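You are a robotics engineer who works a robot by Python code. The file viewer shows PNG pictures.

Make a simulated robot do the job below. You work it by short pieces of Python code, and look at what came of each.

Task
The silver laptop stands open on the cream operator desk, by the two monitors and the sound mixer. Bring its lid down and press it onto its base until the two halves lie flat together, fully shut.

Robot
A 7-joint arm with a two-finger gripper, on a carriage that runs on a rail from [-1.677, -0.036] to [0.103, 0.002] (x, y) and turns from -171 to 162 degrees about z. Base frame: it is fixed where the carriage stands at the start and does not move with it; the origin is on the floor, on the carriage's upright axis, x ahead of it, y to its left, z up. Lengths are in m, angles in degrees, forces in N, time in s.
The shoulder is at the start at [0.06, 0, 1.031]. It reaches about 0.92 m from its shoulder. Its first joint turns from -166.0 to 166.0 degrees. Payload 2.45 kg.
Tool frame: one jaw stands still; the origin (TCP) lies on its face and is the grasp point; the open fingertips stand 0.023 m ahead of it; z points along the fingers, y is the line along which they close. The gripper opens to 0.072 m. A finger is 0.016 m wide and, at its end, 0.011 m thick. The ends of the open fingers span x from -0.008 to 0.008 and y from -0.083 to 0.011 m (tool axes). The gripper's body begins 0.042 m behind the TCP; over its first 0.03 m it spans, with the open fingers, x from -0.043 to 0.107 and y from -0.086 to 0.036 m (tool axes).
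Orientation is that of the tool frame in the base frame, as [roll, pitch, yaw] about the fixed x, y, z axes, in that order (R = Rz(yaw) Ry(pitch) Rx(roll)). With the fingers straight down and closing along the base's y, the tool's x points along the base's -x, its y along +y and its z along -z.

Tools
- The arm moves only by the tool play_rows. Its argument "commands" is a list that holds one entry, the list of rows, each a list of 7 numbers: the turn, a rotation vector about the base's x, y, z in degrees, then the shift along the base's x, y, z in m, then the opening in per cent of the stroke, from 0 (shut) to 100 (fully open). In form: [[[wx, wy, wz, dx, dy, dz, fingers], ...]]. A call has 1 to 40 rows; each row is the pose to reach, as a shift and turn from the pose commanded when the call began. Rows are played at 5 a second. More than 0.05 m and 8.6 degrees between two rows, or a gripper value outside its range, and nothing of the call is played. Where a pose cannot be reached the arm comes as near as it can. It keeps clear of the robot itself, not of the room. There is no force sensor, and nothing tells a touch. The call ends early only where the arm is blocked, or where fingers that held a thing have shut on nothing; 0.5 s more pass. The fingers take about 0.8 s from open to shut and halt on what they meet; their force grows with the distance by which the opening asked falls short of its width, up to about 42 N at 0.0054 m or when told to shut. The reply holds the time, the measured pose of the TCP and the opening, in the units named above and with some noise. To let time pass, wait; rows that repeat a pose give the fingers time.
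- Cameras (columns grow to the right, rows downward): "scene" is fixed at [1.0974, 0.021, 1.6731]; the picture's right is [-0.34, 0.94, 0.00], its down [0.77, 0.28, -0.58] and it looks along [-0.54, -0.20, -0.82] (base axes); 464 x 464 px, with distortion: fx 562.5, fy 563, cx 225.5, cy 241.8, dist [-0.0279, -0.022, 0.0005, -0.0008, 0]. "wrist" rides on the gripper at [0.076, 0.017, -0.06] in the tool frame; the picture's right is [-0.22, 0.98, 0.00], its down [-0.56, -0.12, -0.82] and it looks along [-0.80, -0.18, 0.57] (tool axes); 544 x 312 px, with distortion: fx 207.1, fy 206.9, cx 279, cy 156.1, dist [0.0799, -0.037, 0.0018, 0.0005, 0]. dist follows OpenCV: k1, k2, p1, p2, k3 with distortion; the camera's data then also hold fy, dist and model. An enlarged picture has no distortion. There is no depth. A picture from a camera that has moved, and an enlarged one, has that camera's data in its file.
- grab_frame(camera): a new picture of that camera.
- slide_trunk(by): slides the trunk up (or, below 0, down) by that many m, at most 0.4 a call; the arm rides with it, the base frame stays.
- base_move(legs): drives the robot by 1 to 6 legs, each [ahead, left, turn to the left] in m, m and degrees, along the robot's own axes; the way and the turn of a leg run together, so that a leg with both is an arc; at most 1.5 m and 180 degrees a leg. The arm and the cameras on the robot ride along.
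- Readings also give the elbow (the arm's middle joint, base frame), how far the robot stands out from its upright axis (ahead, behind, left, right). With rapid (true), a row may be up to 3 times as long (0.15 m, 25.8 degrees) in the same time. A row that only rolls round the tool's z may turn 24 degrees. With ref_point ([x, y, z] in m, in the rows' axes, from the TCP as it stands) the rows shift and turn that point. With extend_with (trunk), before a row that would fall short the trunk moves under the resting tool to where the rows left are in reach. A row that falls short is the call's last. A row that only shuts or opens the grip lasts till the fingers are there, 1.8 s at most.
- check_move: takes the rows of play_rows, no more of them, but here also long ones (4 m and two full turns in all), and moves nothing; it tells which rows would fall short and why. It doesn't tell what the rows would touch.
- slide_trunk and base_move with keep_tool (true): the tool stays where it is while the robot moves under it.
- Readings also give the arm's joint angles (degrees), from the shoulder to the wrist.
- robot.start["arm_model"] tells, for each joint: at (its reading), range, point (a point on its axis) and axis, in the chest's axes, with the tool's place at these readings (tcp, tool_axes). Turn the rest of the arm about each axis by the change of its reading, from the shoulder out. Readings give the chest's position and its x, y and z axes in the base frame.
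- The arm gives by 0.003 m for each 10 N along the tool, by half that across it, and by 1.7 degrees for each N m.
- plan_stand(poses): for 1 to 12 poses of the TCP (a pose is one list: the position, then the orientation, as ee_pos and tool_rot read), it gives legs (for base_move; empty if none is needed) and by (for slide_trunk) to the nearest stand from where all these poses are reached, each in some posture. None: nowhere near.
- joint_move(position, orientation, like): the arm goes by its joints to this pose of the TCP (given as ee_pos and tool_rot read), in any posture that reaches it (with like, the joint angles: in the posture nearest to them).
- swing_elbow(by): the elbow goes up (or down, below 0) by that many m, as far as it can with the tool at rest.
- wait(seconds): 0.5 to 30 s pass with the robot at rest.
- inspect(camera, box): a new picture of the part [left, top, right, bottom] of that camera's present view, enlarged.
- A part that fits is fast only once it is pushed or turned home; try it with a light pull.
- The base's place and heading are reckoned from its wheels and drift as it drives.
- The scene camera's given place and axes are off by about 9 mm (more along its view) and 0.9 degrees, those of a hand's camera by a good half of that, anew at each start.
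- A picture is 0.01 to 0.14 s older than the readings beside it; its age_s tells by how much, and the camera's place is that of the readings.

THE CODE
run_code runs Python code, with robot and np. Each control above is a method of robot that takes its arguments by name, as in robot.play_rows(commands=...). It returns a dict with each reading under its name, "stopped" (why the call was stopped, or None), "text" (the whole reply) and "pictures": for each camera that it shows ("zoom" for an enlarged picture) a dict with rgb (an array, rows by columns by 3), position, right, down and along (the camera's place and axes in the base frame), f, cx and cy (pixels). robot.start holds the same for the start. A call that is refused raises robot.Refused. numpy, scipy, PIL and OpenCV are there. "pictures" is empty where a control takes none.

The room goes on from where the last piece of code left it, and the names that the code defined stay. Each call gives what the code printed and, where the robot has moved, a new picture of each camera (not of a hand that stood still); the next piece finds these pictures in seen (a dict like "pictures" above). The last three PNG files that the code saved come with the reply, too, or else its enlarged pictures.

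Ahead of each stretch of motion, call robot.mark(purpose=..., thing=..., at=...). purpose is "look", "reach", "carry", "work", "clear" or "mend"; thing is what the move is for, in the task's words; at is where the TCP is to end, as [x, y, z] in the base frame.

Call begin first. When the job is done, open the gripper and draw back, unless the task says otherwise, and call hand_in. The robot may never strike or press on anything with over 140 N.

Request:
begin()

```text
The code runs in /workdir/runs/start0.
time_s: 0.0
ee_pos: [0.3909, -0.0515, 1.1469]
tool_rot: [-179.9, 0.0, 180.0]
grip_width: 0.0721
joint angles: [2.1, -1.6, -6.6, 117.8, -21.2, 75.1, -29.6]
elbow: [0.0862, -0.0046, 1.4365]
trunk travel left (down, up): [-0.514, 0.076]
robot x, y, heading: [0.0019, -0.0036, 0.1]
stands out: [0.452, 1.889, 0.222, 0.218]
chest position: [0.0006, 0.0002, 1.0301]
chest axes: [[1.0, 0.0, 0.0], [0.0, 1.0, 0.0], [0.0, 0.0, 1.0]]
at 0 s; pictures: scene, wrist
```

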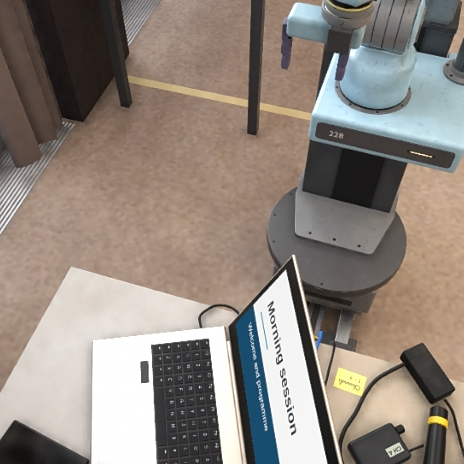

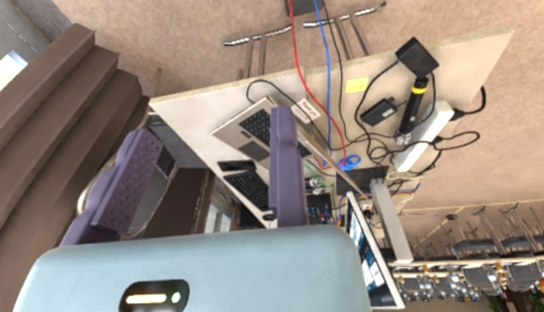

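```python
import pprint
s=robot.start
for k,v in s.items():
    if k=='pictures':
        for c,p in v.items():
            print(c,{kk:(vv if kk!='rgb' else vv.shape) for kk,vv in p.items()})
    else: print(k,v)
from PIL import Image
for c in ['scene','wrist']:
    im=Image.fromarray(s['pictures'][c]['rgb']); im=im.resize((im.width*(2 if c=='scene' else 3),im.height*(2 if c=='scene' else 3)),Image.LANCZOS); im.save(c+'0.png')
```

```text
stopped None
text time_s: 0.0
ee_pos: [0.3909, -0.0515, 1.1469]
tool_rot: [-179.9, 0.0, 180.0]
grip_width: 0.0721
joint angles: [2.1, -1.6, -6.6, 117.8, -21.2, 75.1, -29.6]
elbow: [0.0862, -0.0046, 1.4365]
trunk travel left (down, up): [-0.514, 0.076]
robot x, y, heading: [0.0019, -0.0036, 0.1]
stands out: [0.452, 1.889, 0.222, 0.218]
chest position: [0.0006, 0.0002, 1.0301]
chest axes: [[1.0, 0.0, 0.0], [0.0, 1.0, 0.0], [0.0, 0.0, 1.0]]
time_s 0.0
ee_pos [0.3909, -0.0515, 1.1469]
tool_rot [-179.9, 0.0, 180.0]
grip_width 0.0721
joint angles [2.1, -1.6, -6.6, 117.8, -21.2, 75.1, -29.6]
elbow [0.0862, -0.0046, 1.4365]
trunk travel left (down, up) [-0.514, 0.076]
robot x, y, heading [0.0019, -0.0036, 0.1]
stands out [0.452, 1.889, 0.222, 0.218]
chest position [0.0006, 0.0002, 1.0301]
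chest axes [[1.0, 0.0, 0.0], [0.0, 1.0, 0.0], [0.0, 0.0, 1.0]]
scene {'position': array([1.0974, 0.021 , 1.6731]), 'right': array([-0.3418,  0.9398,  0.    ]), 'down': array([ 0.7675,  0.2792, -0.577 ]), 'along': array([-0.5423, -0.1972, -0.8167]), 'f': 562.5, 'cx': 225.5, 'cy': 241.8, 'fy': 563.0, 'dist': array([-0.0279, -0.022 ,  0.0005, -0.0008,  0.    ]), 'model': 'radial', 'age_s': 0.1, 'rgb': (464, 464, 3)}
wrist {'position': array([ 0.3138, -0.0355,  1.2067]), 'right': array([ 2.166e-01,  9.762e-01, -2.000e-04]), 'down': array([ 0.5602, -0.1241,  0.8191]), 'along': array([ 0.7996, -0.1775, -0.5737]), 'f': 207.1, 'cx': 279.0, 'cy': 156.1, 'fy': 206.9, 'dist': array([ 0.0799, -0.037 ,  0.0018,  0.0005,  0.    ]), 'model': 'radial', 'age_s': 0.035, 'rgb': (312, 544, 3)}
arm_model {'at': [2.06, -1.58, -6.62, 117.85, -21.24, 75.11, -29.62], 'range': [[-164.0, 164.0], [-84.0, 118.0], [-147.0, 147.0], [2.0, 147.0], [-164.0, 164.0], [-164.0, 164.0], [-172.0, 172.0]], 'point': [[0.06, 0.0, -0.1684], [0.06, 0.0, 0.0], [0.0567, 0.0001, 0.1217], [0.0867, -0.0054, 0.4068], [0.1954, -0.0219, 0.3952], [0.3908, -0.0514, 0.2976], [0.3908, -0.0514, 0.2276]], 'axis': [[0.0, 0.0, -1.0], [0.036, 0.9994, 0.0], [-0.0275, 0.001, 0.9996], [0.1509, 0.9885, 0.0032], [0.8866, -0.1339, -0.4428], [0.4281, 0.7527, -0.5002], [0.0, 0.0, -1.0]], 'slides': [False, False, False, False, False, False, False], 'tcp': [0.3908, -0.0514, 0.116], 'tool_axes': [[-1.0, 0.0001, 0.0], [0.0001, 1.0, 0.0], [0.0, 0.0, -1.0]]}
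at 0 s; pictures: scene0.png, wrist0.png
```

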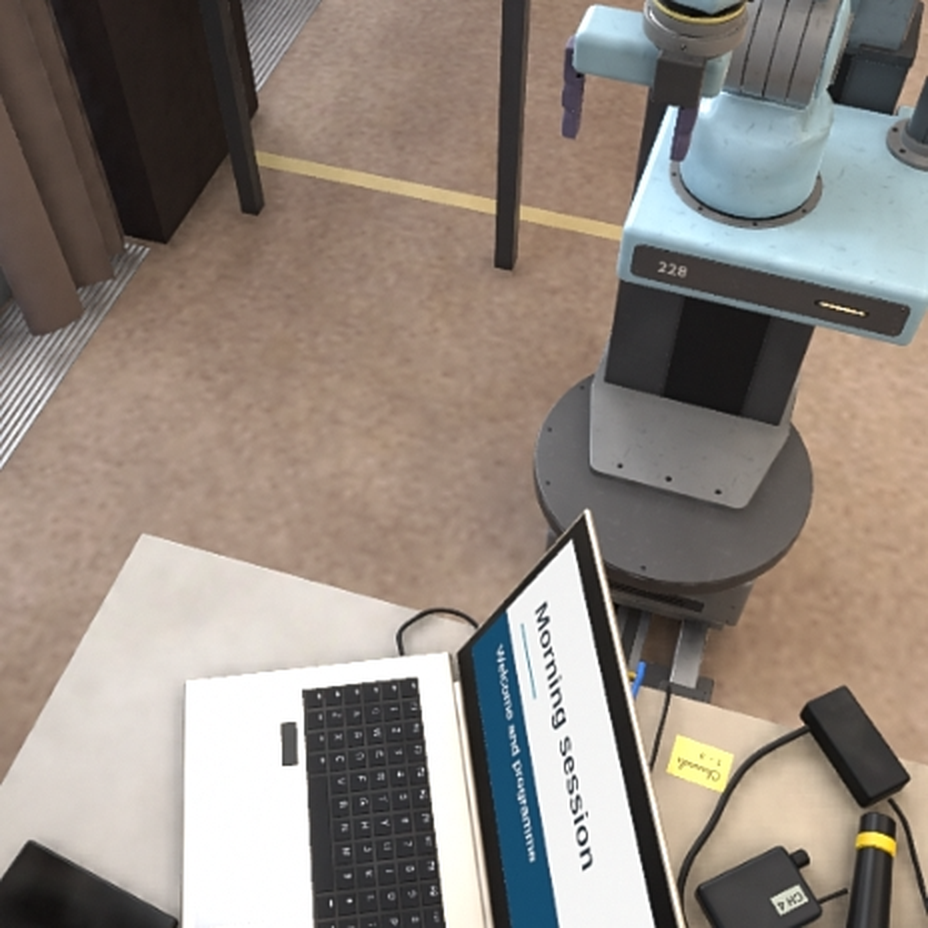

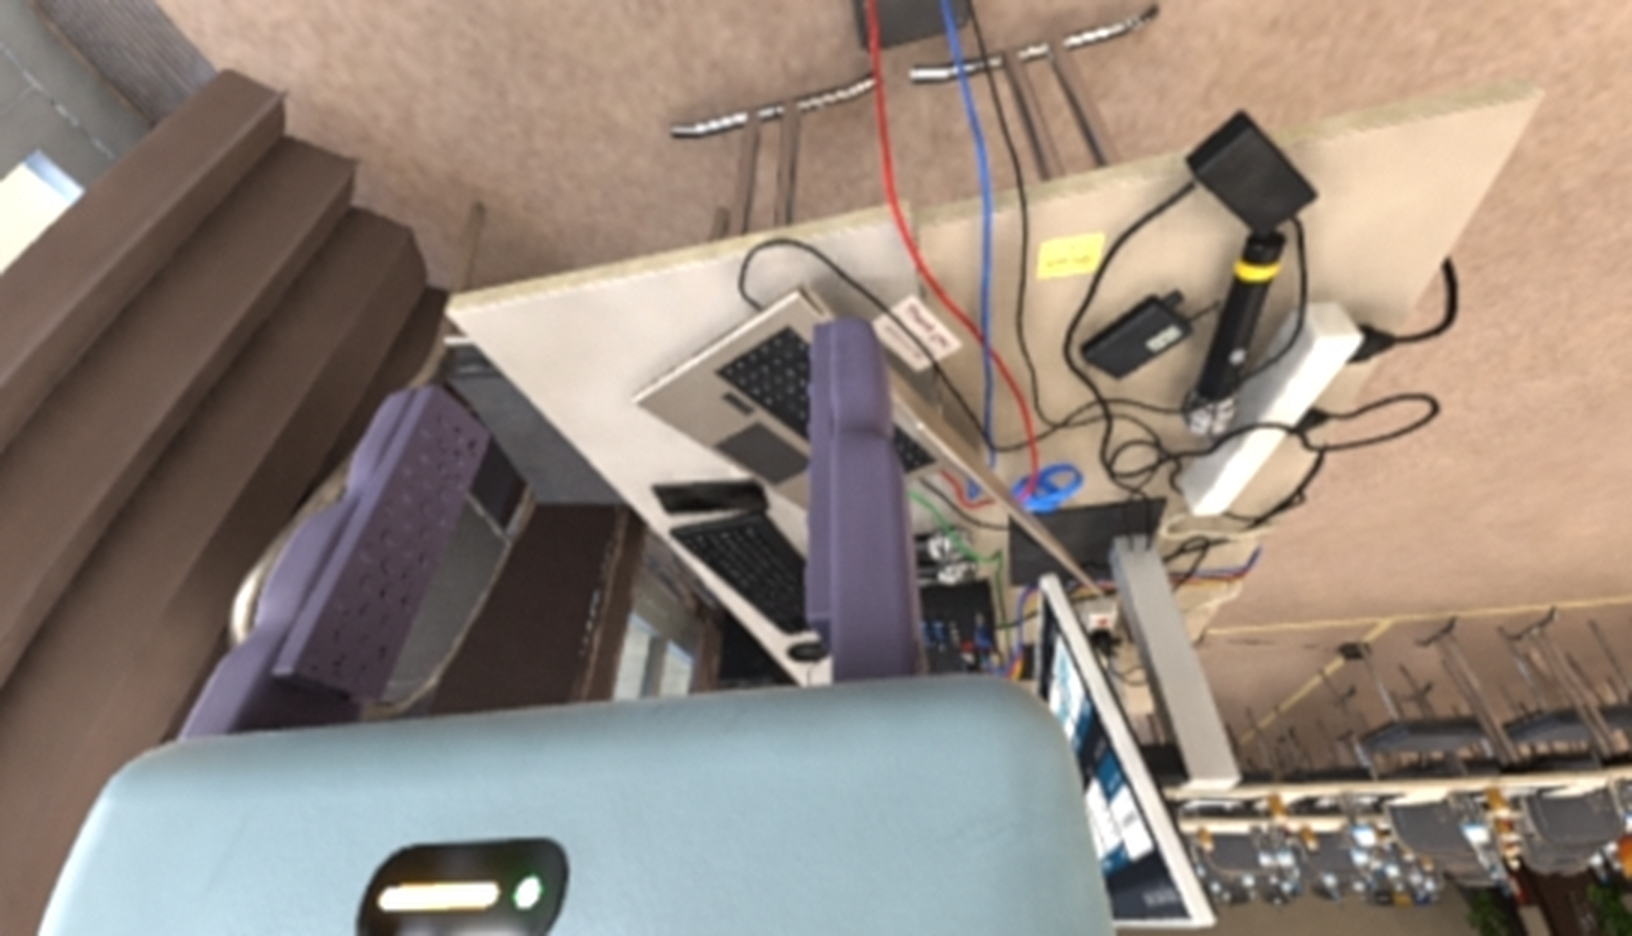

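```python
Z={}
def zoom(name,cam,box):
    r=robot.inspect(camera=cam,box=box)
    p=r['pictures']['zoom']; Z[name]=p
    print(name,{kk:(vv if kk!='rgb' else vv.shape) for kk,vv in p.items()})
    im=Image.fromarray(p['rgb']); im=im.resize((im.width*2,im.height*2),Image.LANCZOS); im.save(name+'.png')
zoom('w1','wrist',[195,70,385,220])
zoom('s1','scene',[70,240,294,464])
zoom('s2','scene',[200,240,424,464])
```

```text
w1 {'position': array([ 0.3138, -0.0355,  1.2067]), 'right': array([ 2.166e-01,  9.762e-01, -2.000e-04]), 'down': array([ 0.5602, -0.1241,  0.8191]), 'along': array([ 0.7996, -0.1775, -0.5737]), 'f': 436.9, 'cx': 249.8, 'cy': 179.8, 'age_s': 0.035, 'rgb': (314, 544, 3)}
s1 {'position': array([1.0974, 0.021 , 1.6731]), 'right': array([-0.3418,  0.9398,  0.    ]), 'down': array([ 0.7675,  0.2792, -0.577 ]), 'along': array([-0.5423, -0.1972, -0.8167]), 'f': 1157.8, 'cx': 322.0, 'cy': 3.7, 'age_s': 0.1, 'rgb': (464, 464, 3)}
s2 {'position': array([1.0974, 0.021 , 1.6731]), 'right': array([-0.3418,  0.9398,  0.    ]), 'down': array([ 0.7675,  0.2792, -0.577 ]), 'along': array([-0.5423, -0.1972, -0.8167]), 'f': 1153.9, 'cx': 52.3, 'cy': 3.9, 'age_s': 0.1, 'rgb': (464, 464, 3)}
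at 0 s; pictures: w1.png, s1.png, s2.png
```

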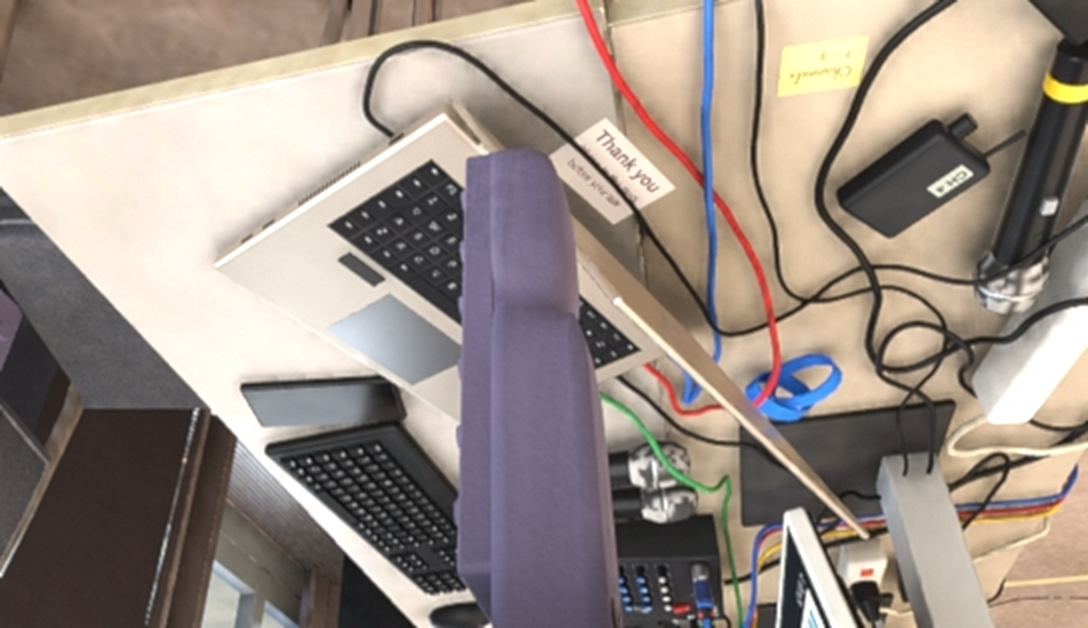

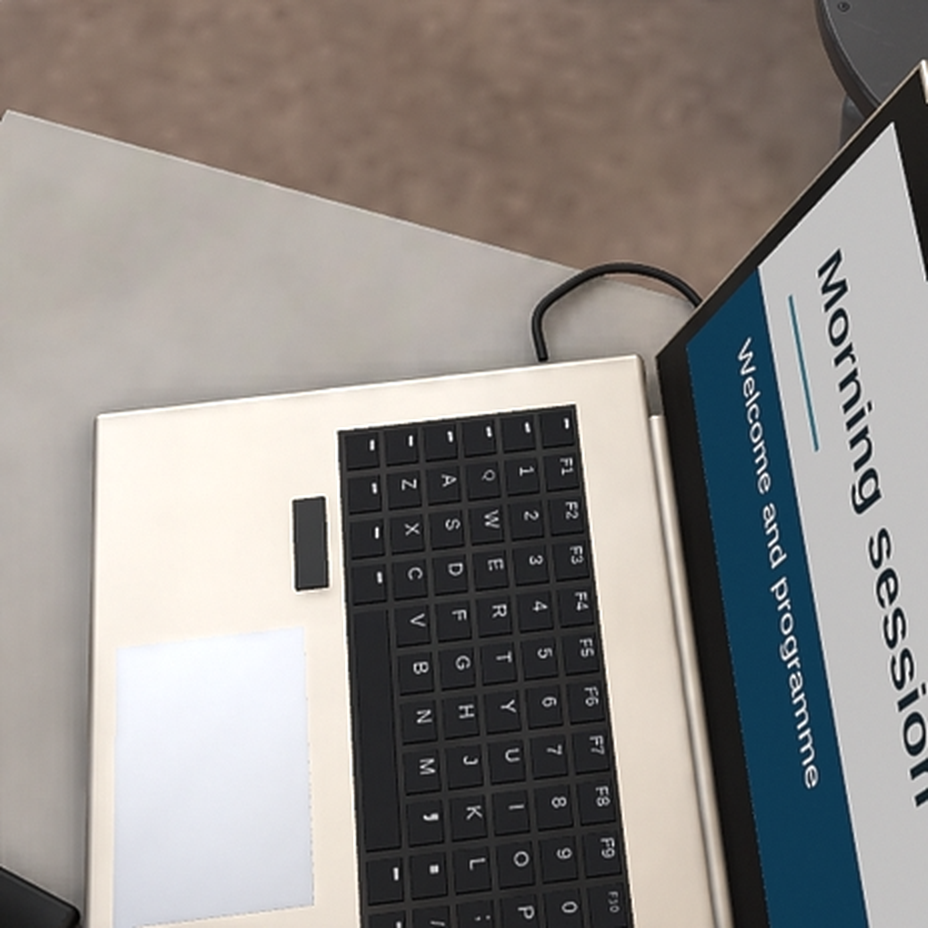

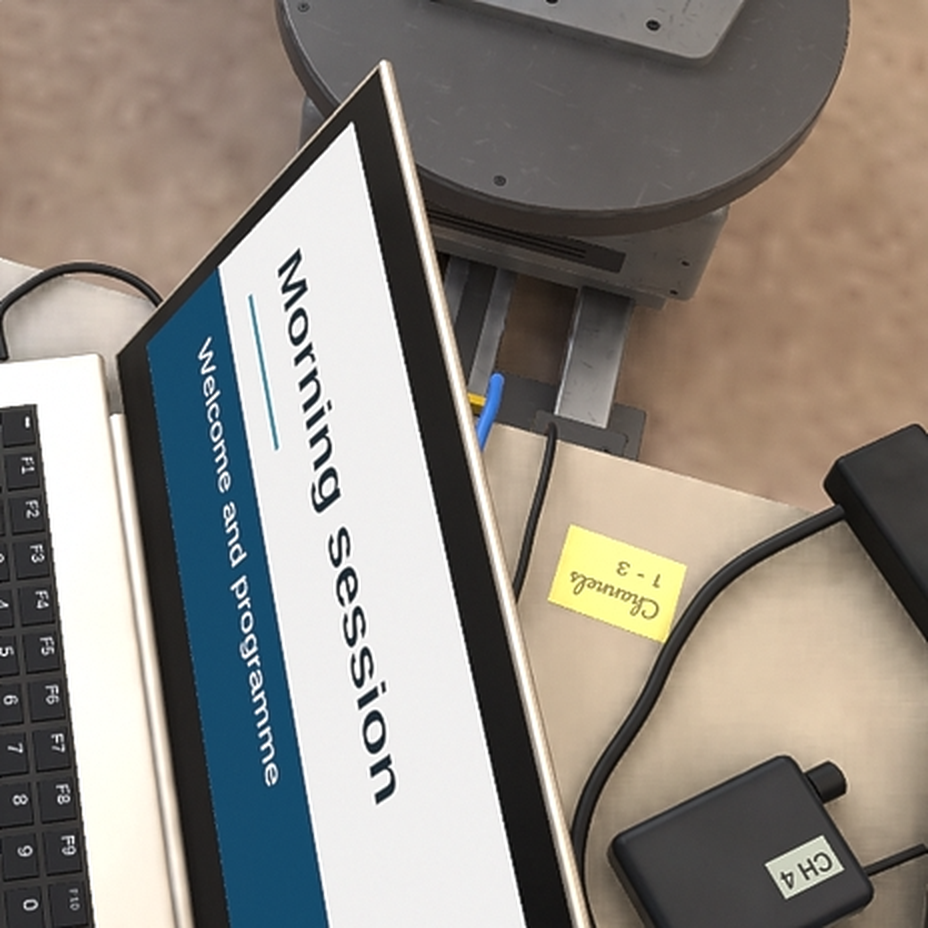

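```python
import cv2
def ray(p,u,v,sc=1):
    u=(u+.5)/sc-.5; v=(v+.5)/sc-.5
    if 'dist' in p:
        K=np.array([[p['f'],0,p['cx']],[0,p['fy'],p['cy']],[0,0,1]])
        x,y=cv2.undistortPoints(np.array([[[u,v]]],float),K,np.array(p['dist']))[0,0]
    else:
        x=(u-p['cx'])/p['f']; y=(v-p['cy'])/p['f']
    d=p['along']+x*p['right']+y*p['down']
    return np.array(p['position']),d/np.linalg.norm(d)
def tri(*rs):
    A=np.zeros((3,3));b=np.zeros(3)
    for o,d in rs:
        M=np.eye(3)-np.outer(d,d);A+=M;b+=M@o
    X=np.linalg.solve(A,b)
    return X,[float(np.linalg.norm(np.cross(X-o,d))) for o,d in rs]
def onz(r,z):
    o,d=r; return o+d*(z-o[2])/d[2]
def proj(p,X):
    d=np.array(X)-p['position']; x=d@p['right']/(d@p['along']); y=d@p['down']/(d@p['along'])
    if 'dist' in p:
        k1,k2,p1,p2,k3=p['dist']; r2=x*x+y*y; f=1+k1*r2+k2*r2*r2
        x,y=x*f+2*p1*x*y+p2*(r2+2*x*x),y*f+p1*(r2+2*y*y)+2*p2*x*y
    return np.array([p['cx']+p['f']*x,p['cy']+p.get('fy',p['f'])*y])
np.set_printoptions(precision=4,suppress=True)
Z['w0']=s['pictures']['wrist'];Z['s0']=s['pictures']['scene']
C={'baseFL':(('s1',97,416,2),('w1',217,265,2)),
'baseRL':(('s1',640,356,2),('w1',446,111,2)),
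'kbRL':(('s1',577,405,2),('w1',432,160,2)),
'kbFL':(('s1',338,430,2),('w1',329,225,2)),
'lidTL':(('s2',385,62,2),('w1',618,298,2)),
'n1':(('s2',569,525,2),('w1',783,46,2)),
'n2':(('s2',686,563,2),('w1',868,36,2)),
'n4':(('s2',549,600,2),('w1',778,95,2)),
'tp1':(('s1',118,648,2),('w1',328,330,2)),
'tp2':(('s1',303,629,2),('w1',390,294,2)),
'tp3':(('s1',114,927,2),('w1',412,385,2)),
'tc':(('s1',8,110,2),('w0',447,312,3)),
}
P={}
for k,obs in C.items():
    X,e=tri(*[ray(Z[n],u,v,sc) for n,u,v,sc in obs]);P[k]=X;print(k,X,np.array(e))
```

```text
baseFL [ 0.7688 -0.356   0.7542] [0.0062 0.0062]
baseRL [ 0.6636 -0.1436  0.7554] [0.005 0.005]
kbRL [ 0.6969 -0.1613  0.7603] [0.006 0.006]
kbFL [ 0.7417 -0.2531  0.7588] [0.0054 0.0054]
lidTL [ 0.6148 -0.047   0.9654] [0.0026 0.0026]
n1 [0.6681 0.068  0.7462] [0.0062 0.0062]
n2 [0.6698 0.1172 0.7491] [0.0068 0.0068]
n4 [0.7038 0.0669 0.7473] [0.007 0.007]
tp1 [ 0.8594 -0.2987  0.7599] [0.0072 0.0072]
tp2 [ 0.8266 -0.2324  0.7588] [0.0076 0.0076]
tp3 [ 0.9565 -0.2524  0.7592] [0.0094 0.0094]
tc [ 0.6329 -0.4786  0.7366] [0.0063 0.0063]
at 0 s; pictures: none, as the robot has not moved
```

```python
zoom('w2','wrist',[205,85,300,140])
zoom('w3','wrist',[285,125,400,205])
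zoom('s3','scene',[265,0,375,110])
print(onz(ray(Z['w1'],866,537,2),0.965), onz(ray(Z['w1'],618,298,2),0.965))
print(onz(ray(Z['w1'],662,357,2),0.757),onz(ray(Z['w1'],638,349,2),0.759))
```

```text
w2 {'position': array([ 0.3138, -0.0355,  1.2067]), 'right': array([ 0.2166,  0.9762, -0.0002]), 'down': array([ 0.5602, -0.1241,  0.8191]), 'along': array([ 0.7996, -0.1775, -0.5737]), 'f': 1188.6, 'cx': 422.1, 'cy': 405.5, 'age_s': 0.035, 'rgb': (314, 544, 3)}
w3 {'position': array([ 0.3138, -0.0355,  1.2067]), 'right': array([ 0.2166,  0.9762, -0.0002]), 'down': array([ 0.5602, -0.1241,  0.8191]), 'along': array([ 0.7996, -0.1775, -0.5737]), 'f': 814.6, 'cx': 27.6, 'cy': 122.1, 'age_s': 0.035, 'rgb': (314, 544, 3)}
s3 {'position': array([1.0974, 0.021 , 1.6731]), 'right': array([-0.3418,  0.9398,  0.    ]), 'down': array([ 0.7675,  0.2792, -0.577 ]), 'along': array([-0.5423, -0.1972, -0.8167]), 'f': 2329.9, 'cx': -163.1, 'cy': 1010.6, 'age_s': 0.1, 'rgb': (464, 464, 3)}
[0.9085 0.0866 0.965 ] [ 0.6156 -0.0496  0.965 ]
[ 0.9671 -0.0325  0.757 ] [ 0.9474 -0.0523  0.759 ]
at 0 s; pictures: w2.png, w3.png, s3.png
```

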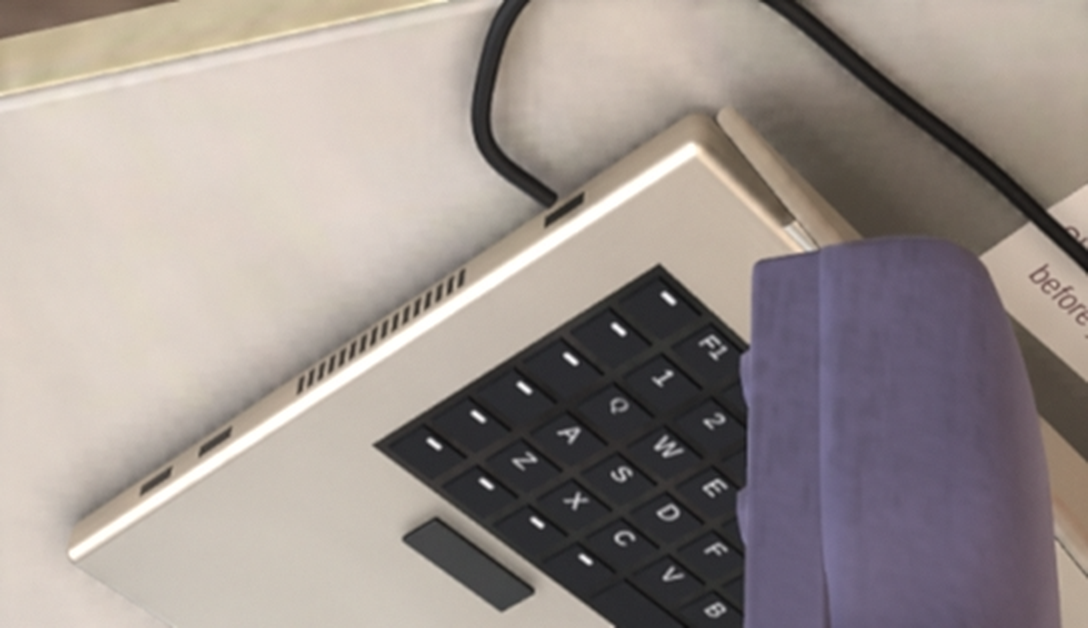

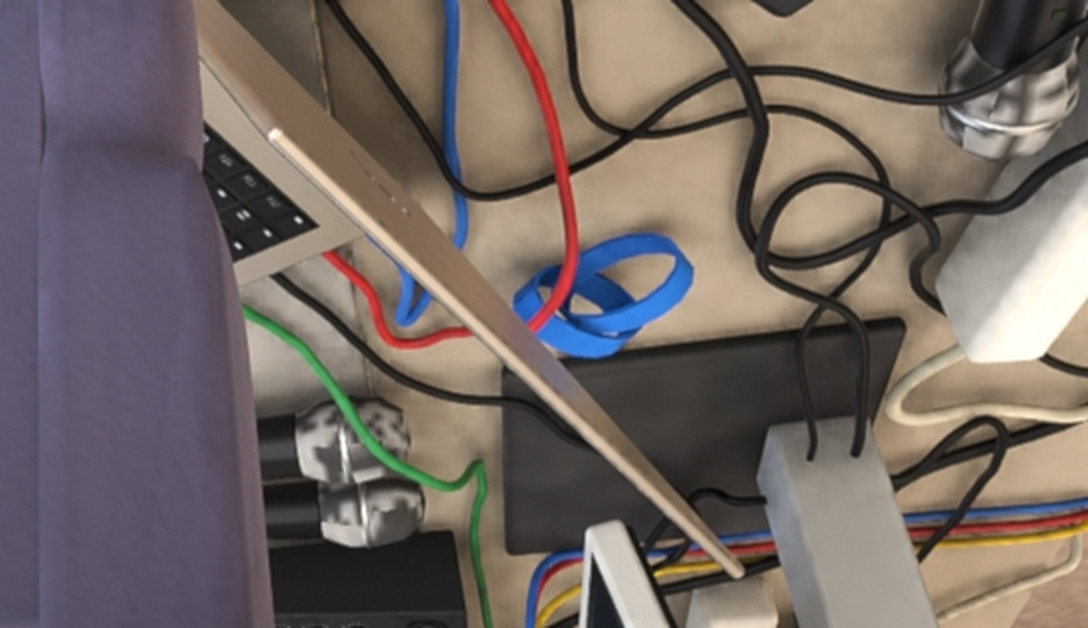

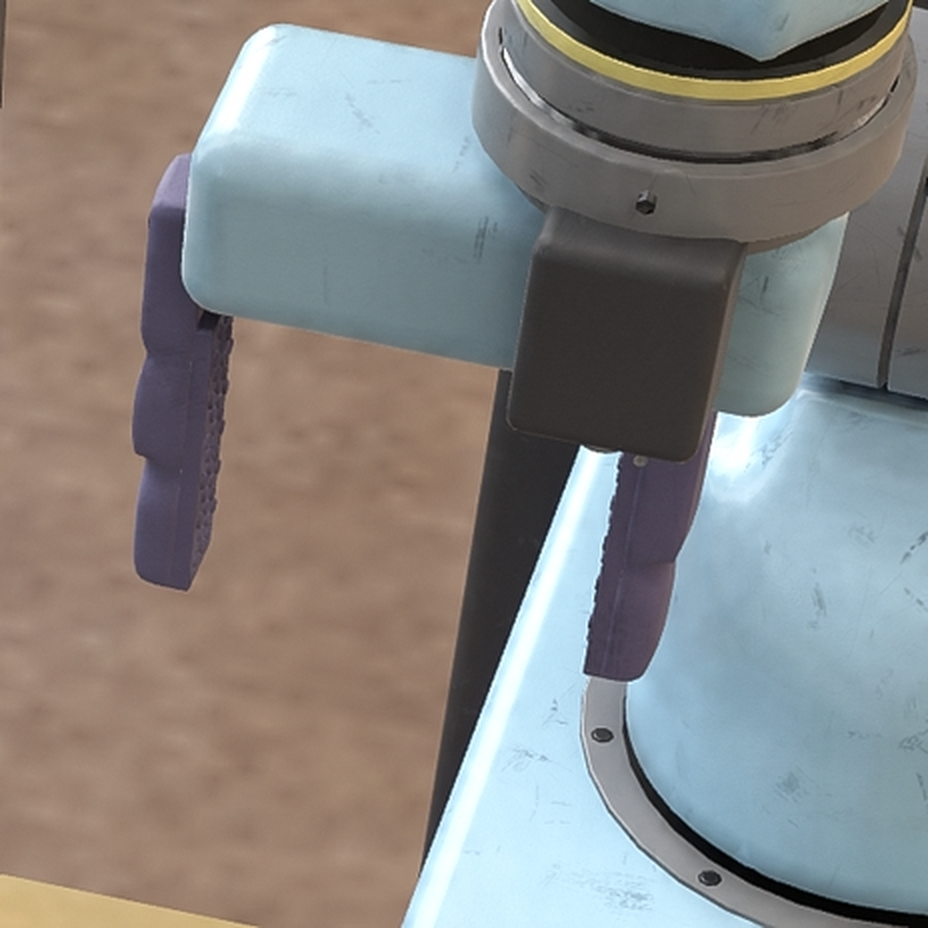

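```python
from scipy.spatial.transform import Rotation as Rot
from scipy.optimize import least_squares
R0=Rot.from_euler('xyz',[180,0,180],degrees=True).as_matrix(); T0=np.array([0.3908,-0.0514,1.1467])
for n,pt,uv,sc in [('s3',(-.008,0,.023),(585,675),2),('s3',(-.008,-.072,.023),(187,590),2),('w2',(.008,0,.023),(755,262),2),('w0',(.008,-.072,.023),(440,388),3),('w0',(-.008,-.072,.023),(490,435),3)]:
    print(n,(proj(Z[n],T0+R0@pt)+.5)*sc-.5,uv)
def adj(p,e):
    B=np.array([p['right'],p['down'],p['along']]).T
    B2=B@Rot.from_rotvec(e[:3]).as_matrix()
    q=dict(p);q['position']=p['position']+B@e[3:];q['right'],q['down'],q['along']=B2.T
    return q
# laptop coords: (a along hinge, b to the front, c up)
OBS={'FL':[('s1',97,416,2),('w2',70,555,2)],
'RL':[('s1',640,356,2),('w2',697,146,2)],
'kRL':[('s1',577,405,2),('w2',660,264,2)],
'kFL':[('s1',338,430,2),('w2',372,443,2)],
'kRR':[('w3',319,226,2)],
'st1':[('s1',293,499,2),('w2',403,539,2)],
'st3':[('s1',328,588,2),('w2',534,592,2)],
'tp1':[('s1',118,648,2),('w1',328,330,2)],
'tp2':[('s1',303,629,2),('w1',390,294,2)],
'tp3':[('s1',114,927,2),('w1',412,385,2)],
'TL':[('s2',385,64,2),('w3',275,133,2)],
'TR':[('w3',739,574,2)],
'TM':[('s2',581,927,2)],
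'n1':C['n1'],'n2':C['n2'],'n4':C['n4'],'tc':C['tc'],
'f1':[('s3',585,675,2)],'f2':[('s3',187,590,2)],'f3':[('w2',755,262,2)],'f4':[('w0',440,388,3)],'f5':[('w0',490,435,3)]}
names=dict(x=.664,y=-.144,z=.757,yaw=.45,D=.237,W=.33,ka=.02,kb0=.03,kb1=.13,sa1=.05,sb1=.15,sa3=.09,sb3=.14,ta=.11,tb0=.15,tb1=.225,Lb=-.108,Lc=.21,tm=.25,zt=.74,n1x=.668,n1y=.068,n2x=.67,n2y=.117,n4x=.70,n4y=.067,tcx=.63,tcy=-.48)
def pts(m):
    h=np.array([np.cos(m['yaw']),np.sin(m['yaw']),0]);f=np.array([h[1],-h[0],0]);O=np.array([m['x'],m['y'],m['z']])
    L=lambda a,b,c=0:O+a*h+b*f+np.array([0,0,c])
    return {'FL':L(0,m['D']),'RL':L(0,0),'kRL':L(m['ka'],m['kb0']),'kFL':L(m['ka'],m['kb1']),'kRR':L(m['W']-m['ka'],m['kb0']),'kFR':L(m['W']-m['ka'],m['kb1']),'FR':L(m['W'],m['D']),
    'st1':L(m['sa1'],m['sb1']),'st3':L(m['sa3'],m['sb3']),'tp1':L(m['ta'],m['tb1']),'tp2':L(m['ta'],m['tb0']),'tp3':L(m['W']-m['ta'],m['tb1']),'tp4':L(m['W']-m['ta'],m['tb0']),
    'TL':L(0,m['Lb'],m['Lc']),'TR':L(m['W'],m['Lb'],m['Lc']),'TM':L(m['tm'],m['Lb'],m['Lc']),
    **{k:np.array([m[k+'x'],m[k+'y'],m['zt']]) for k in ['n1','n2','n4','tc']},
    'f1':T0+R0@(-.008,0,.023),'f2':T0+R0@(-.008,-.072,.023),'f3':T0+R0@(.008,0,.023),'f4':T0+R0@(.008,-.072,.023),'f5':T0+R0@(-.008,-.072,.023)}
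def res(x,show=False):
    es,ew=x[:6],x[6:12];m=dict(zip(names,x[12:]));Q=pts(m);r=[]
    for k,obs in OBS.items():
        for n,u,v,sc in obs:
            p=adj(Z[n],es if n[0]=='s' else ew)
            d=(proj(p,Q[k])-((np.array([u,v])+.5)/sc-.5))/p['f']*((Q[k]-p['position'])@p['along'])
            if show: print(k,n,d*1000)
            r+=list(d/0.001)
    r+=list(es[:3]/np.radians(.6))+list(es[3:]/[.006,.006,.01])+list(ew[:3]/np.radians(.35))+list(ew[3:]/.003)
    return np.array(r)
sol=least_squares(res,np.r_[np.zeros(12),list(names.values())])
res(sol.x,True)
sd=np.sqrt(np.diag(np.linalg.inv(sol.jac.T@sol.jac)))
print(np.degrees(sol.x[:3]),sol.x[3:6],np.degrees(sol.x[6:9]),sol.x[9:12])
M=dict(zip(names,sol.x[12:]))
for k,e in zip(names,sd[12:]):print(k,round(M[k],4),round(e,4))
```

```text
s3 [619.4084 696.6117] (585, 675)
s3 [235.391  609.1618] (187, 590)
w2 [832.1045 195.6957] (755, 262)
w0 [457.4157 370.823 ] (440, 388)
w0 [513.209  424.0336] (490, 435)
FL s1 [ 0.5123 -0.7466]
FL w2 [-0.0593  1.3707]
RL s1 [ 0.0799 -1.0675]
RL w2 [0.3584 0.9482]
kRL s1 [-0.4898 -0.1958]
kRL w2 [0.022  0.1267]
kFL s1 [-0.0041  0.616 ]
kFL w2 [0.3301 0.3558]
kRR w3 [0.9367 0.848 ]
st1 s1 [-0.1392  1.0182]
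st1 w2 [-0.3776 -1.2563]
st3 s1 [-0.3477  0.2666]
st3 w2 [ 0.151  -0.6697]
tp1 s1 [0.1804 0.9577]
tp1 w1 [-1.5061 -1.0958]
tp2 s1 [-0.1472 -0.138 ]
tp2 w1 [ 0.1787 -0.0026]
tp3 s1 [ 0.1916 -0.5533]
tp3 w1 [ 0.1446 -0.5716]
TL s2 [ 0.0612 -0.056 ]
TL w3 [ 0.057  -0.0231]
TR w3 [-0.4271  0.0178]
TM s2 [ 0.3043 -0.0693]
n1 s2 [ 0.0664 -0.4298]
n1 w1 [0.1473 0.4761]
n2 s2 [-0.3607  0.6509]
n2 w1 [ 0.0184 -0.758 ]
n4 s2 [-0.5107  0.1711]
n4 w1 [ 0.3833 -0.3109]
tc s1 [ 0.2994 -0.3122]
tc w0 [-0.0976  0.584 ]
f1 s3 [-0.4257 -0.5414]
f2 s3 [0.805  0.4562]
f3 w2 [-0.3852 -0.0972]
f4 w0 [-0.4876 -0.58  ]
f5 w0 [0.939  0.4272]
[0.2506 0.0558 1.2879] [0.0027 0.001  0.0128] [ 0.4067  0.4371 -0.0719] [ 0.0031 -0.0018 -0.001 ]
x 0.6595 0.0026
y -0.1399 0.0019
z 0.7595 0.0036
yaw 0.4476 0.0048
D 0.2329 0.0023
W 0.317 0.0029
ka 0.0206 0.0007
kb0 0.0301 0.001
kb1 0.1315 0.0016
sa1 0.05 0.001
sb1 0.1515 0.0017
sa3 0.0897 0.0012
sb3 0.1387 0.0016
ta 0.1053 0.0011
tb0 0.1492 0.0017
tb1 0.2229 0.0022
Lb -0.1073 0.0015
Lc 0.2037 0.0021
tm 0.3035 0.0027
zt 0.7431 0.0036
n1x 0.6645 0.0028
n1y 0.07 0.0023
n2x 0.6668 0.0029
n2y 0.1194 0.0026
n4x 0.7002 0.0031
n4y 0.0688 0.0024
tcx 0.6253 0.003
tcy -0.4688 0.004
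at 0 s; pictures: none, as the robot has not moved
```

```python
es,ew=sol.x[:6],sol.x[6:12]
def frame(M):
    h=np.array([np.cos(M['yaw']),np.sin(M['yaw']),0]);f=np.array([h[1],-h[0],0]);O=np.array([M['x'],M['y'],M['z']]);return O,h,f
O,h,f=frame(M);up=np.array([0,0,1.])
loc=lambda X:np.array([(X-O)@h,(X-O)@f,(X-O)@up])
X,e=tri(ray(adj(Z['s1'],es),657,417,2),ray(adj(Z['w2'],ew),789,226,2));print('barrel',loc(X),e)
X,e=tri(ray(adj(Z['s1'],es),657,356,2),ray(adj(Z['w2'],ew),718,118,2));print('lid foot',loc(X),e)
def toolR(tf,th):
    Rb=np.array([-h,-f,-up]).T
    return Rot.from_rotvec(-np.radians(tf)*h).as_matrix()@Rot.from_rotvec(np.radians(th)*f).as_matrix()@Rb
R1=toolR(22,8);print(R1[:,2]@h,R1[:,2]@f,np.linalg.det(R1))
def lidpt(ang,r,off,a=0.14):
    t=np.radians(ang);u=np.cos(t)*f+np.sin(t)*up;n=-np.sin(t)*f+np.cos(t)*up
    return O+a*h+r*u+off*n
cpt=np.array([0,-.008,.022])
poses=[]
for ang in [126,90,60,30,0]:
    p=lidpt(ang,.205,.006)-R1@cpt
    poses.append(list(map(float,np.r_[p,Rot.from_matrix(R1).as_euler('xyz',degrees=True)])));print(np.array(poses[-1]))
print(robot.plan_stand(poses=poses)['text'])
```

```text
barrel [ 0.0305 -0.0032  0.0004] [0.0005400023588544915, 0.0005400023588544609]
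lid foot [-0.0009 -0.007  -0.0053] [0.00041738016821704166, 0.00041738016821708313]
0.1391731009600654 0.37096094779983385 0.9999999999999999
[   0.7219    0.0464    0.9391 -157.8047    7.4141 -151.3418]
[   0.7736   -0.0612    0.9817 -157.8047    7.4141 -151.3418]
[   0.8183   -0.1543    0.9573 -157.8047    7.4141 -151.3418]
[   0.8517   -0.2239    0.8844 -157.8047    7.4141 -151.3418]
[   0.8649   -0.2514    0.7827 -157.8047    7.4141 -151.3418]
legs: [[0.1002, 0.0022, 0.0]]
by: 0.0
at 0 s; pictures: scene, wrist
```

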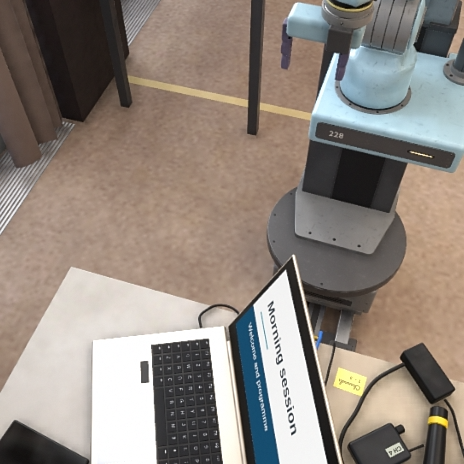

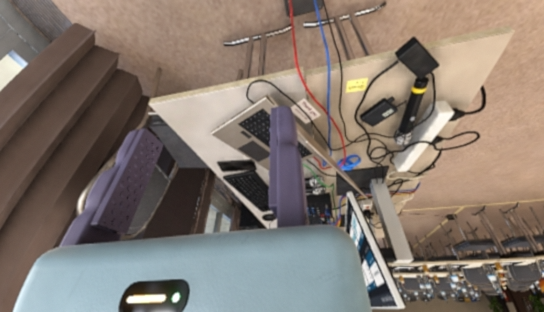

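```python
am=s['arm_model']
def fk(q):
    R=np.eye(3);t=np.zeros(3)
    for i in range(7):
        ax=np.array(am['axis'][i]);ax=ax/np.linalg.norm(ax);pt=np.array(am['point'][i])
        Ri=Rot.from_rotvec(ax*np.radians(q[i]-am['at'][i])).as_matrix();ti=pt-Ri@pt
        t=R@ti+t;R=R@Ri
    return R@am['tcp']+t,R@np.array(am['tool_axes']).T
lo,hi=np.array(am['range']).T
def ik(p,R,q0,chest):
    def r(q):
        a,b=fk(q);return np.r_[(a+chest-p)*1000,Rot.from_matrix(b@R.T).as_rotvec()*200,(q-q0)*0.01]
    o=least_squares(r,q0,bounds=(lo,hi));return o.x,np.linalg.norm(o.fun[:6])
for tf,th,a in [(22,8,.14),(22,8,.13),(20,10,.13)]:
  Rr=toolR(tf,th);q=np.array(am['at']);print(tf,th,a)
  for ang in [126,105,90,75,60,45,30,15,0,-4]:
    q,e=ik(lidpt(ang,.205,.006,a)-Rr@cpt,Rr,q,np.array([.097,0,1.03]));print(ang,q.round(1),round(e,2))
```

```text
22 8 0.14
126 [-19.6  38.7 -12.9 101.  -31.2  33.5  -6.6] 0.0
105 [-10.3  37.7  -9.7  94.8 -30.2  38.8 -18.2] 0.0
90 [ -3.7  39.5  -7.6  89.  -29.3  41.3 -25.7] 0.0
75 [  2.4  43.1  -5.6  82.6 -28.4  43.  -32. ] 0.0
60 [  7.6  48.1  -3.9  75.7 -27.7  43.9 -36.9] 0.0
45 [ 11.5  54.2  -2.6  68.8 -27.3  44.1 -40.5] 0.0
30 [ 14.3  60.8  -1.8  62.1 -27.   43.6 -42.6] 0.0
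15 [ 16.   67.4  -1.3  56.2 -26.8  42.3 -43.3] 0.0
0 [ 16.5  73.7  -1.4  51.9 -26.5  40.1 -42.5] 0.0
-4 [ 16.5  75.3  -1.5  51.  -26.4  39.2 -41.9] 0.0
22 8 0.13
126 [-19.9  37.8 -13.5 103.1 -31.1  32.1  -6. ] 0.0
105 [-10.4  36.7 -10.2  96.9 -30.1  37.3 -17.8] 0.0
90 [ -3.5  38.5  -7.9  91.2 -29.   39.8 -25.3] 0.0
75 [  2.7  42.   -5.8  84.9 -28.1  41.5 -31.7] 0.0
60 [  8.   47.   -4.   78.1 -27.4  42.3 -36.6] 0.0
45 [ 12.   53.   -2.7  71.3 -27.   42.4 -40.1] 0.0
30 [ 14.8  59.6  -1.8  64.9 -26.7  41.7 -42.2] 0.0
15 [ 16.5  66.2  -1.4  59.3 -26.4  40.2 -42.8] 0.0
0 [ 17.   72.4  -1.5  55.1 -26.1  37.7 -41.8] 0.0
-4 [ 17.   73.9  -1.7  54.3 -26.1  36.9 -41.2] 0.0
20 10 0.13
126 [-18.1  37.  -12.2 104.1 -27.9  29.3  -8.1] 0.0
105 [ -8.2  36.   -8.4  97.7 -27.   35.2 -20. ] 0.0
90 [ -1.3  37.9  -5.9  91.9 -26.   38.1 -27.7] 0.0
75 [  4.9  41.5  -3.7  85.4 -25.3  40.1 -34.1] 0.0
60 [ 10.1  46.6  -2.   78.5 -24.7  41.3 -39.2] 0.0
45 [ 14.   52.7  -0.7  71.6 -24.4  41.6 -42.8] 0.0
30 [ 16.7  59.3   0.2  65.1 -24.2  41.1 -45. ] 0.0
15 [ 18.2  65.9   0.6  59.5 -24.   39.7 -45.8] 0.0
0 [ 18.7  72.1   0.6  55.4 -23.7  37.2 -45. ] 0.0
-4 [ 18.7  73.6   0.5  54.6 -23.6  36.3 -44.5] 0.0
at 0 s; pictures: none, as the robot has not moved
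```

```python
pre=lidpt(125,.208,.006)-R1@cpt
robot.mark(purpose='reach',thing='the lid of the silver laptop',at=[float(v) for v in pre])
r=robot.base_move(legs=[[0.095,0.002,0]]);print(r['text'])
```

```text
time_s: 1.3
ee_pos: [0.4841, -0.0489, 1.1469]
tool_rot: [-179.9, 0.0, 180.0]
grip_width: 0.0721
joint angles: [2.1, -1.6, -6.6, 117.8, -21.2, 75.1, -29.6]
elbow: [0.1789, -0.0041, 1.4362]
trunk travel left (down, up): [-0.514, 0.076]
robot x, y, heading: [0.0932, 0.0021, 0.0]
stands out: [0.452, 1.982, 0.222, 0.218]
chest position: [0.0917, 0.0021, 1.0312]
chest axes: [[1.0, 0.0, -0.0002], [0.0, 1.0, 0.0], [0.0002, 0.0, 1.0]]
at 1 s; pictures: scene, wrist
```

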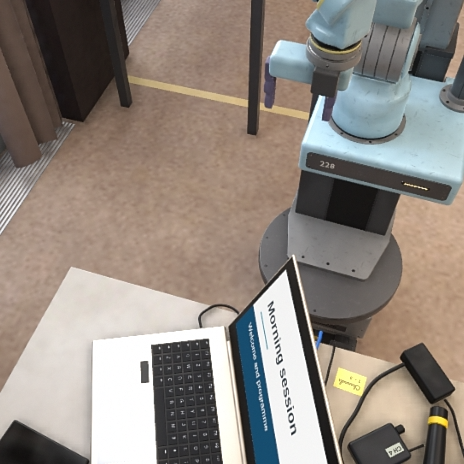

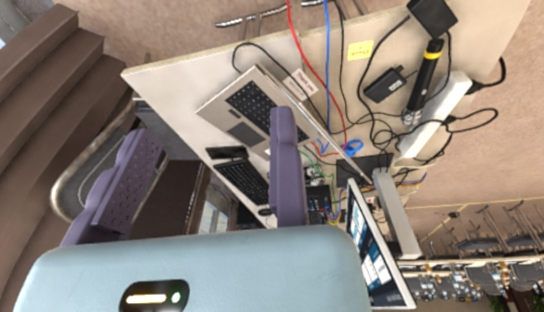

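```python
last=r
Z['w0b']=seen['wrist'];Z['s0b']=seen['scene']
zoom('w4','wrist',[185,55,315,155])
zoom('w5','wrist',[280,110,420,230])
zoom('s4','scene',[250,35,360,145])
Q=pts(M)
for n in ['w4','w5']:
    for k in ['FL','RL','kRL','kFL','kRR','st1','st3','tp1','tp2','tp3','tp4','TL','TR']:
        print(n,k,((proj(adj(Z[n],ew),Q[k])+.5)*2-.5).round())
T1=np.array(r['ee_pos'])
for pt in [(-.008,0,.023),(-.008,-.072,.023)]: print((proj(adj(Z['s4'],es),T1+R0@pt)+.5)*2-.5)
```

```text
w4 {'position': array([ 0.4071, -0.0336,  1.2064]), 'right': array([0.2182, 0.9759, 0.0005]), 'down': array([ 0.5596, -0.1255,  0.8192]), 'along': array([ 0.7996, -0.1786, -0.5734]), 'f': 658.7, 'cx': 362.3, 'cy': 316.9, 'age_s': 0.036, 'rgb': (314, 544, 3)}
w5 {'position': array([ 0.4071, -0.0336,  1.2064]), 'right': array([0.2182, 0.9759, 0.0005]), 'down': array([ 0.5596, -0.1255,  0.8192]), 'along': array([ 0.7996, -0.1786, -0.5734]), 'f': 544.8, 'cx': 90.5, 'cy': 120.9, 'age_s': 0.036, 'rgb': (314, 544, 3)}
s4 {'position': array([1.0974, 0.021 , 1.6731]), 'right': array([-0.3418,  0.9398,  0.    ]), 'down': array([ 0.7675,  0.2792, -0.577 ]), 'along': array([-0.5423, -0.1972, -0.8167]), 'f': 2346.0, 'cx': -102.1, 'cy': 867.9, 'age_s': 0.101, 'rgb': (464, 464, 3)}
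w4 FL [196. 362.]
w4 RL [573.  67.]
w4 kRL [553. 151.]
w4 kFL [379. 280.]
w4 kRR [923. 518.]
w4 st1 [401. 344.]
w4 st3 [486. 383.]
w4 tp1 [391. 477.]
w4 tp2 [495. 412.]
w4 tp3 [541. 580.]
w4 tp4 [643. 526.]
w4 TL [854. 297.]
w4 TR [1303.  803.]
w5 FL [-256.   17.]
w5 RL [  56. -227.]
w5 kRL [  39. -158.]
w5 kFL [-105.  -50.]
w5 kRR [345. 146.]
w5 st1 [-86.   2.]
w5 st3 [-16.  34.]
w5 tp1 [-94. 112.]
w5 tp2 [-9. 58.]
w5 tp3 [ 29. 197.]
w5 tp4 [113. 153.]
w5 TL [288. -36.]
w5 TR [660. 382.]
[603.5891 724.7359]
[186.008  633.3058]
at 1 s; pictures: w4.png, w5.png, s4.png
```

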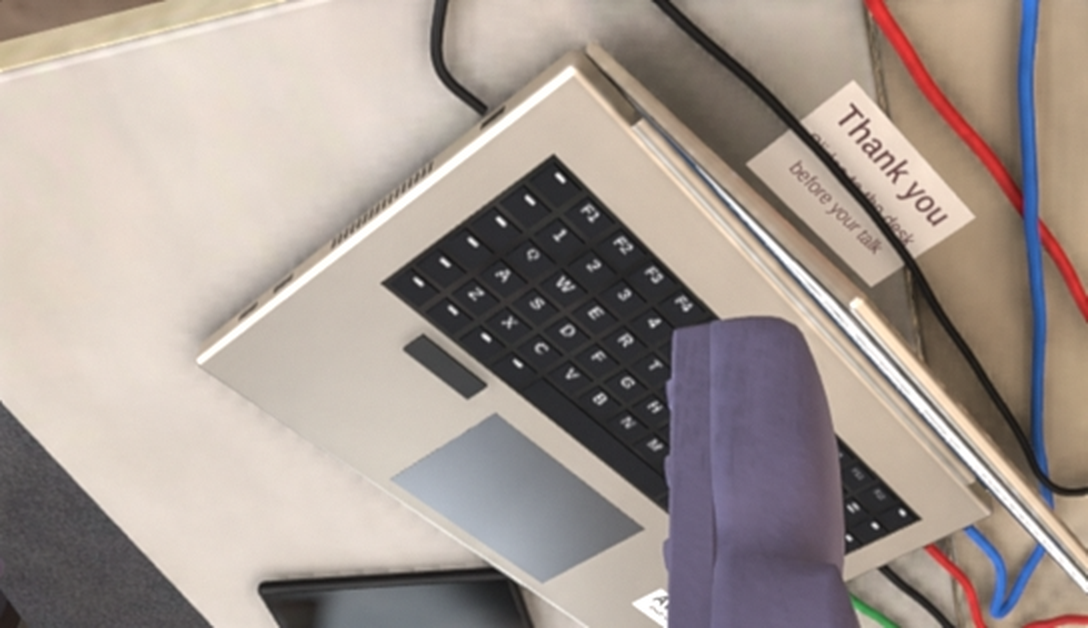

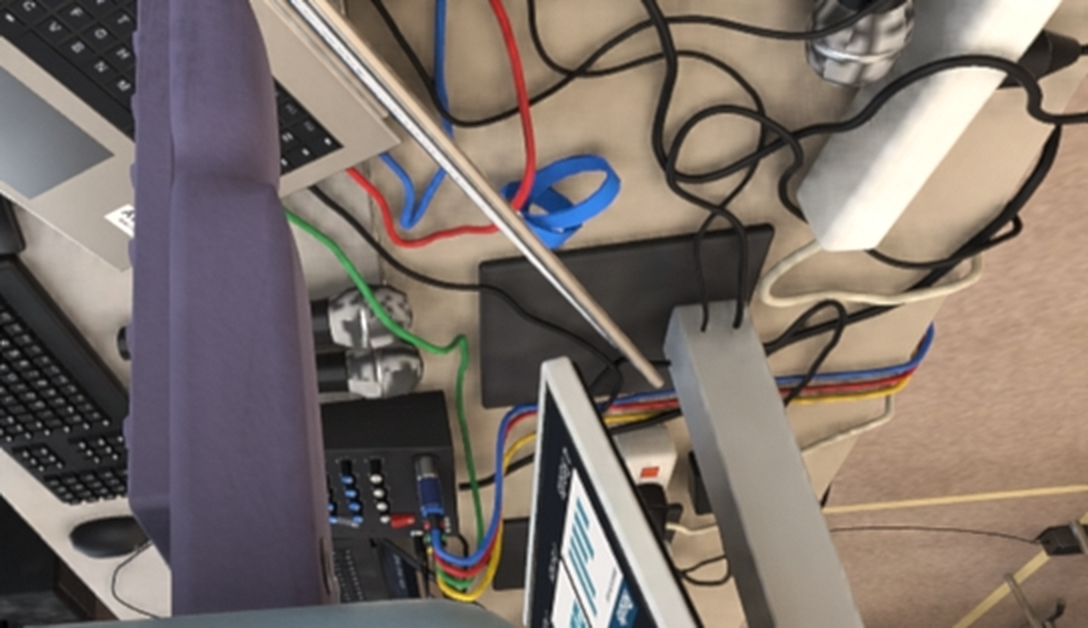

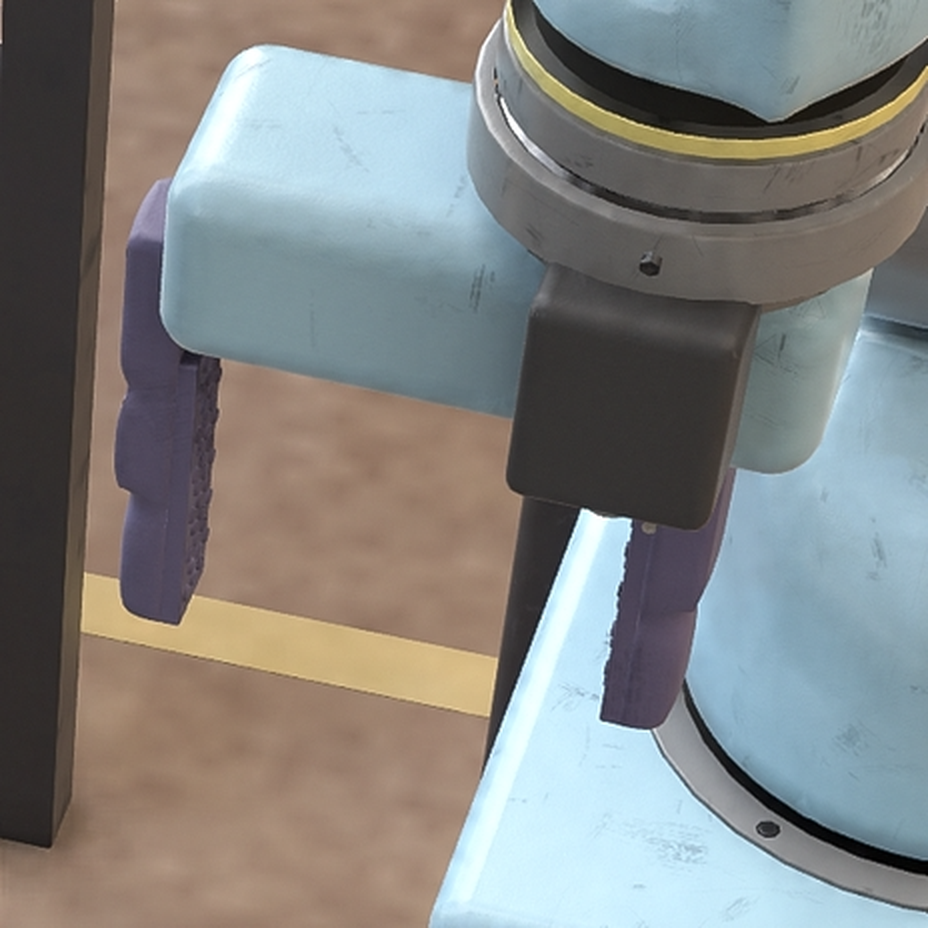

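```python
H=O-0.003*f+0.0005*up
A=0.14
def lidpt(ang,r,off=0.0065,a=A):
    t=np.radians(ang);u=np.cos(t)*f+np.sin(t)*up;n=-np.sin(t)*f+np.cos(t)*up
    return H+a*h+r*u+off*n
rad=lambda ang:0.202+0.010*ang/118
tcp_at=lambda ang:lidpt(ang,rad(ang))-R1@cpt
cmdP=np.array([0.4839,-0.0493,1.1468]);cmdR=R0.copy()
def mkrows(path):
    return [[*map(float,Rot.from_matrix(R@cmdR.T).as_rotvec(degrees=True)),*map(float,p-cmdP),float(g)] for p,R,g in path]
Pe=tcp_at(122);tang=tcp_at(121)-tcp_at(123);tang/=np.linalg.norm(tang)
B=[cmdP,cmdP+0.11*h-0.015*f-0.03*up,Pe-0.055*tang+0.035*up-0.005*h,Pe]
tt=np.linspace(0,1,400)[:,None]
cv=(1-tt)**3*B[0]+3*(1-tt)**2*tt*B[1]+3*(1-tt)*tt**2*B[2]+tt**3*B[3]
sl=np.r_[0,np.cumsum(np.linalg.norm(np.diff(cv,axis=0),axis=1))]
st=np.array([12,26,38,44,44,44,40,34,27,20,14,10.]);ss=np.cumsum(st)/st.sum()
print(sl[-1],st/st.sum()*sl[-1])
rv=Rot.from_matrix(R1@R0.T).as_rotvec()
path=[]
for i,u in enumerate(ss):
    p=np.array([np.interp(u*sl[-1],sl,cv[:,k]) for k in range(3)])
    path.append((p,Rot.from_rotvec(rv*min(1,u/0.93)).as_matrix()@R0,max(0,100-20*(i+1))))
for ang in [119.8,117.8,115.8,113.8,112]: path.append((tcp_at(ang),R1,0))
def box(x0,x1,y0,y1,z0,z1,n=9): return np.array(np.meshgrid(np.linspace(x0,x1,n),np.linspace(y0,y1,3*n),np.linspace(z0,z1,n))).reshape(3,-1).T
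body=box(-.043,.107,-.086,.036,-.072,-.042)
def clear(p,R,ang,pp):
    t=np.radians(ang);u=np.cos(t)*f+np.sin(t)*up;n=-np.sin(t)*f+np.cos(t)*up
    W=(pp@R.T+p-H)@np.array([h,u,n]).T
    return np.linalg.norm(W-np.clip(W,[0,0,0],[.32,.233,.0065]),axis=1).min()
for i,(p,R,g) in enumerate(path):
    gl=100 if i<8 else 0
    print(loc(p),g,'body',round(clear(p,R,117.2,body),3),'fing',round(clear(p,R,117.2,box(-.008,.008,-.012-gl*.00072,.012,-.042,.023)),3))
print([round(clear(tcp_at(a),R1,a,body),3) for a in range(110,-1,-10)])
rows=mkrows(path)
print(robot.check_move(commands=[mkrows(path+[(tcp_at(a),R1,0) for a in range(105,-6,-10)])])['text'])
```

```text
0.334792108222914 [0.0114 0.0247 0.036  0.0417 0.0417 0.0417 0.0379 0.0322 0.0256 0.019
 0.0133 0.0095]
[-0.1083 -0.1591  0.3839] 80 body 0.232 fing 0.189
[-0.0856 -0.1619  0.3748] 60 body 0.218 fing 0.171
[-0.0538 -0.1654  0.3581] 40 body 0.199 fing 0.143
[-0.019  -0.1683  0.3354] 20 body 0.177 fing 0.114
[ 0.0143 -0.17    0.3102] 0 body 0.154 fing 0.089
[ 0.0462 -0.1702  0.2834] 0 body 0.127 fing 0.064
[ 0.0743 -0.1686  0.2579] 0 body 0.1 fing 0.041
[ 0.0973 -0.1651  0.2356] 0 body 0.076 fing 0.021
[ 0.1149 -0.1599  0.2178] 0 body 0.055 fing 0.026
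[ 0.1271 -0.1531  0.205 ] 0 body 0.041 fing 0.023
[ 0.1342 -0.1451  0.1973] 0 body 0.03 fing 0.018
[ 0.1369 -0.1366  0.1943] 0 body 0.024 fing 0.012
[ 0.1369 -0.1297  0.1986] 0 body 0.026 fing 0.004
[ 0.1369 -0.1232  0.2022] 0 body 0.027 fing 0.0
[ 0.1369 -0.1166  0.2056] 0 body 0.027 fing 0.0
[ 0.1369 -0.1099  0.2087] 0 body 0.028 fing 0.0
[ 0.1369 -0.1038  0.2114] 0 body 0.028 fing 0.0
[np.float64(0.027), np.float64(0.027), np.float64(0.027), np.float64(0.028), np.float64(0.03), np.float64(0.033), np.float64(0.036), np.float64(0.04), np.float64(0.045), np.float64(0.047), np.float64(0.038), np.float64(0.028)]
every row is in reach
at 1 s; pictures: scene, wrist
```

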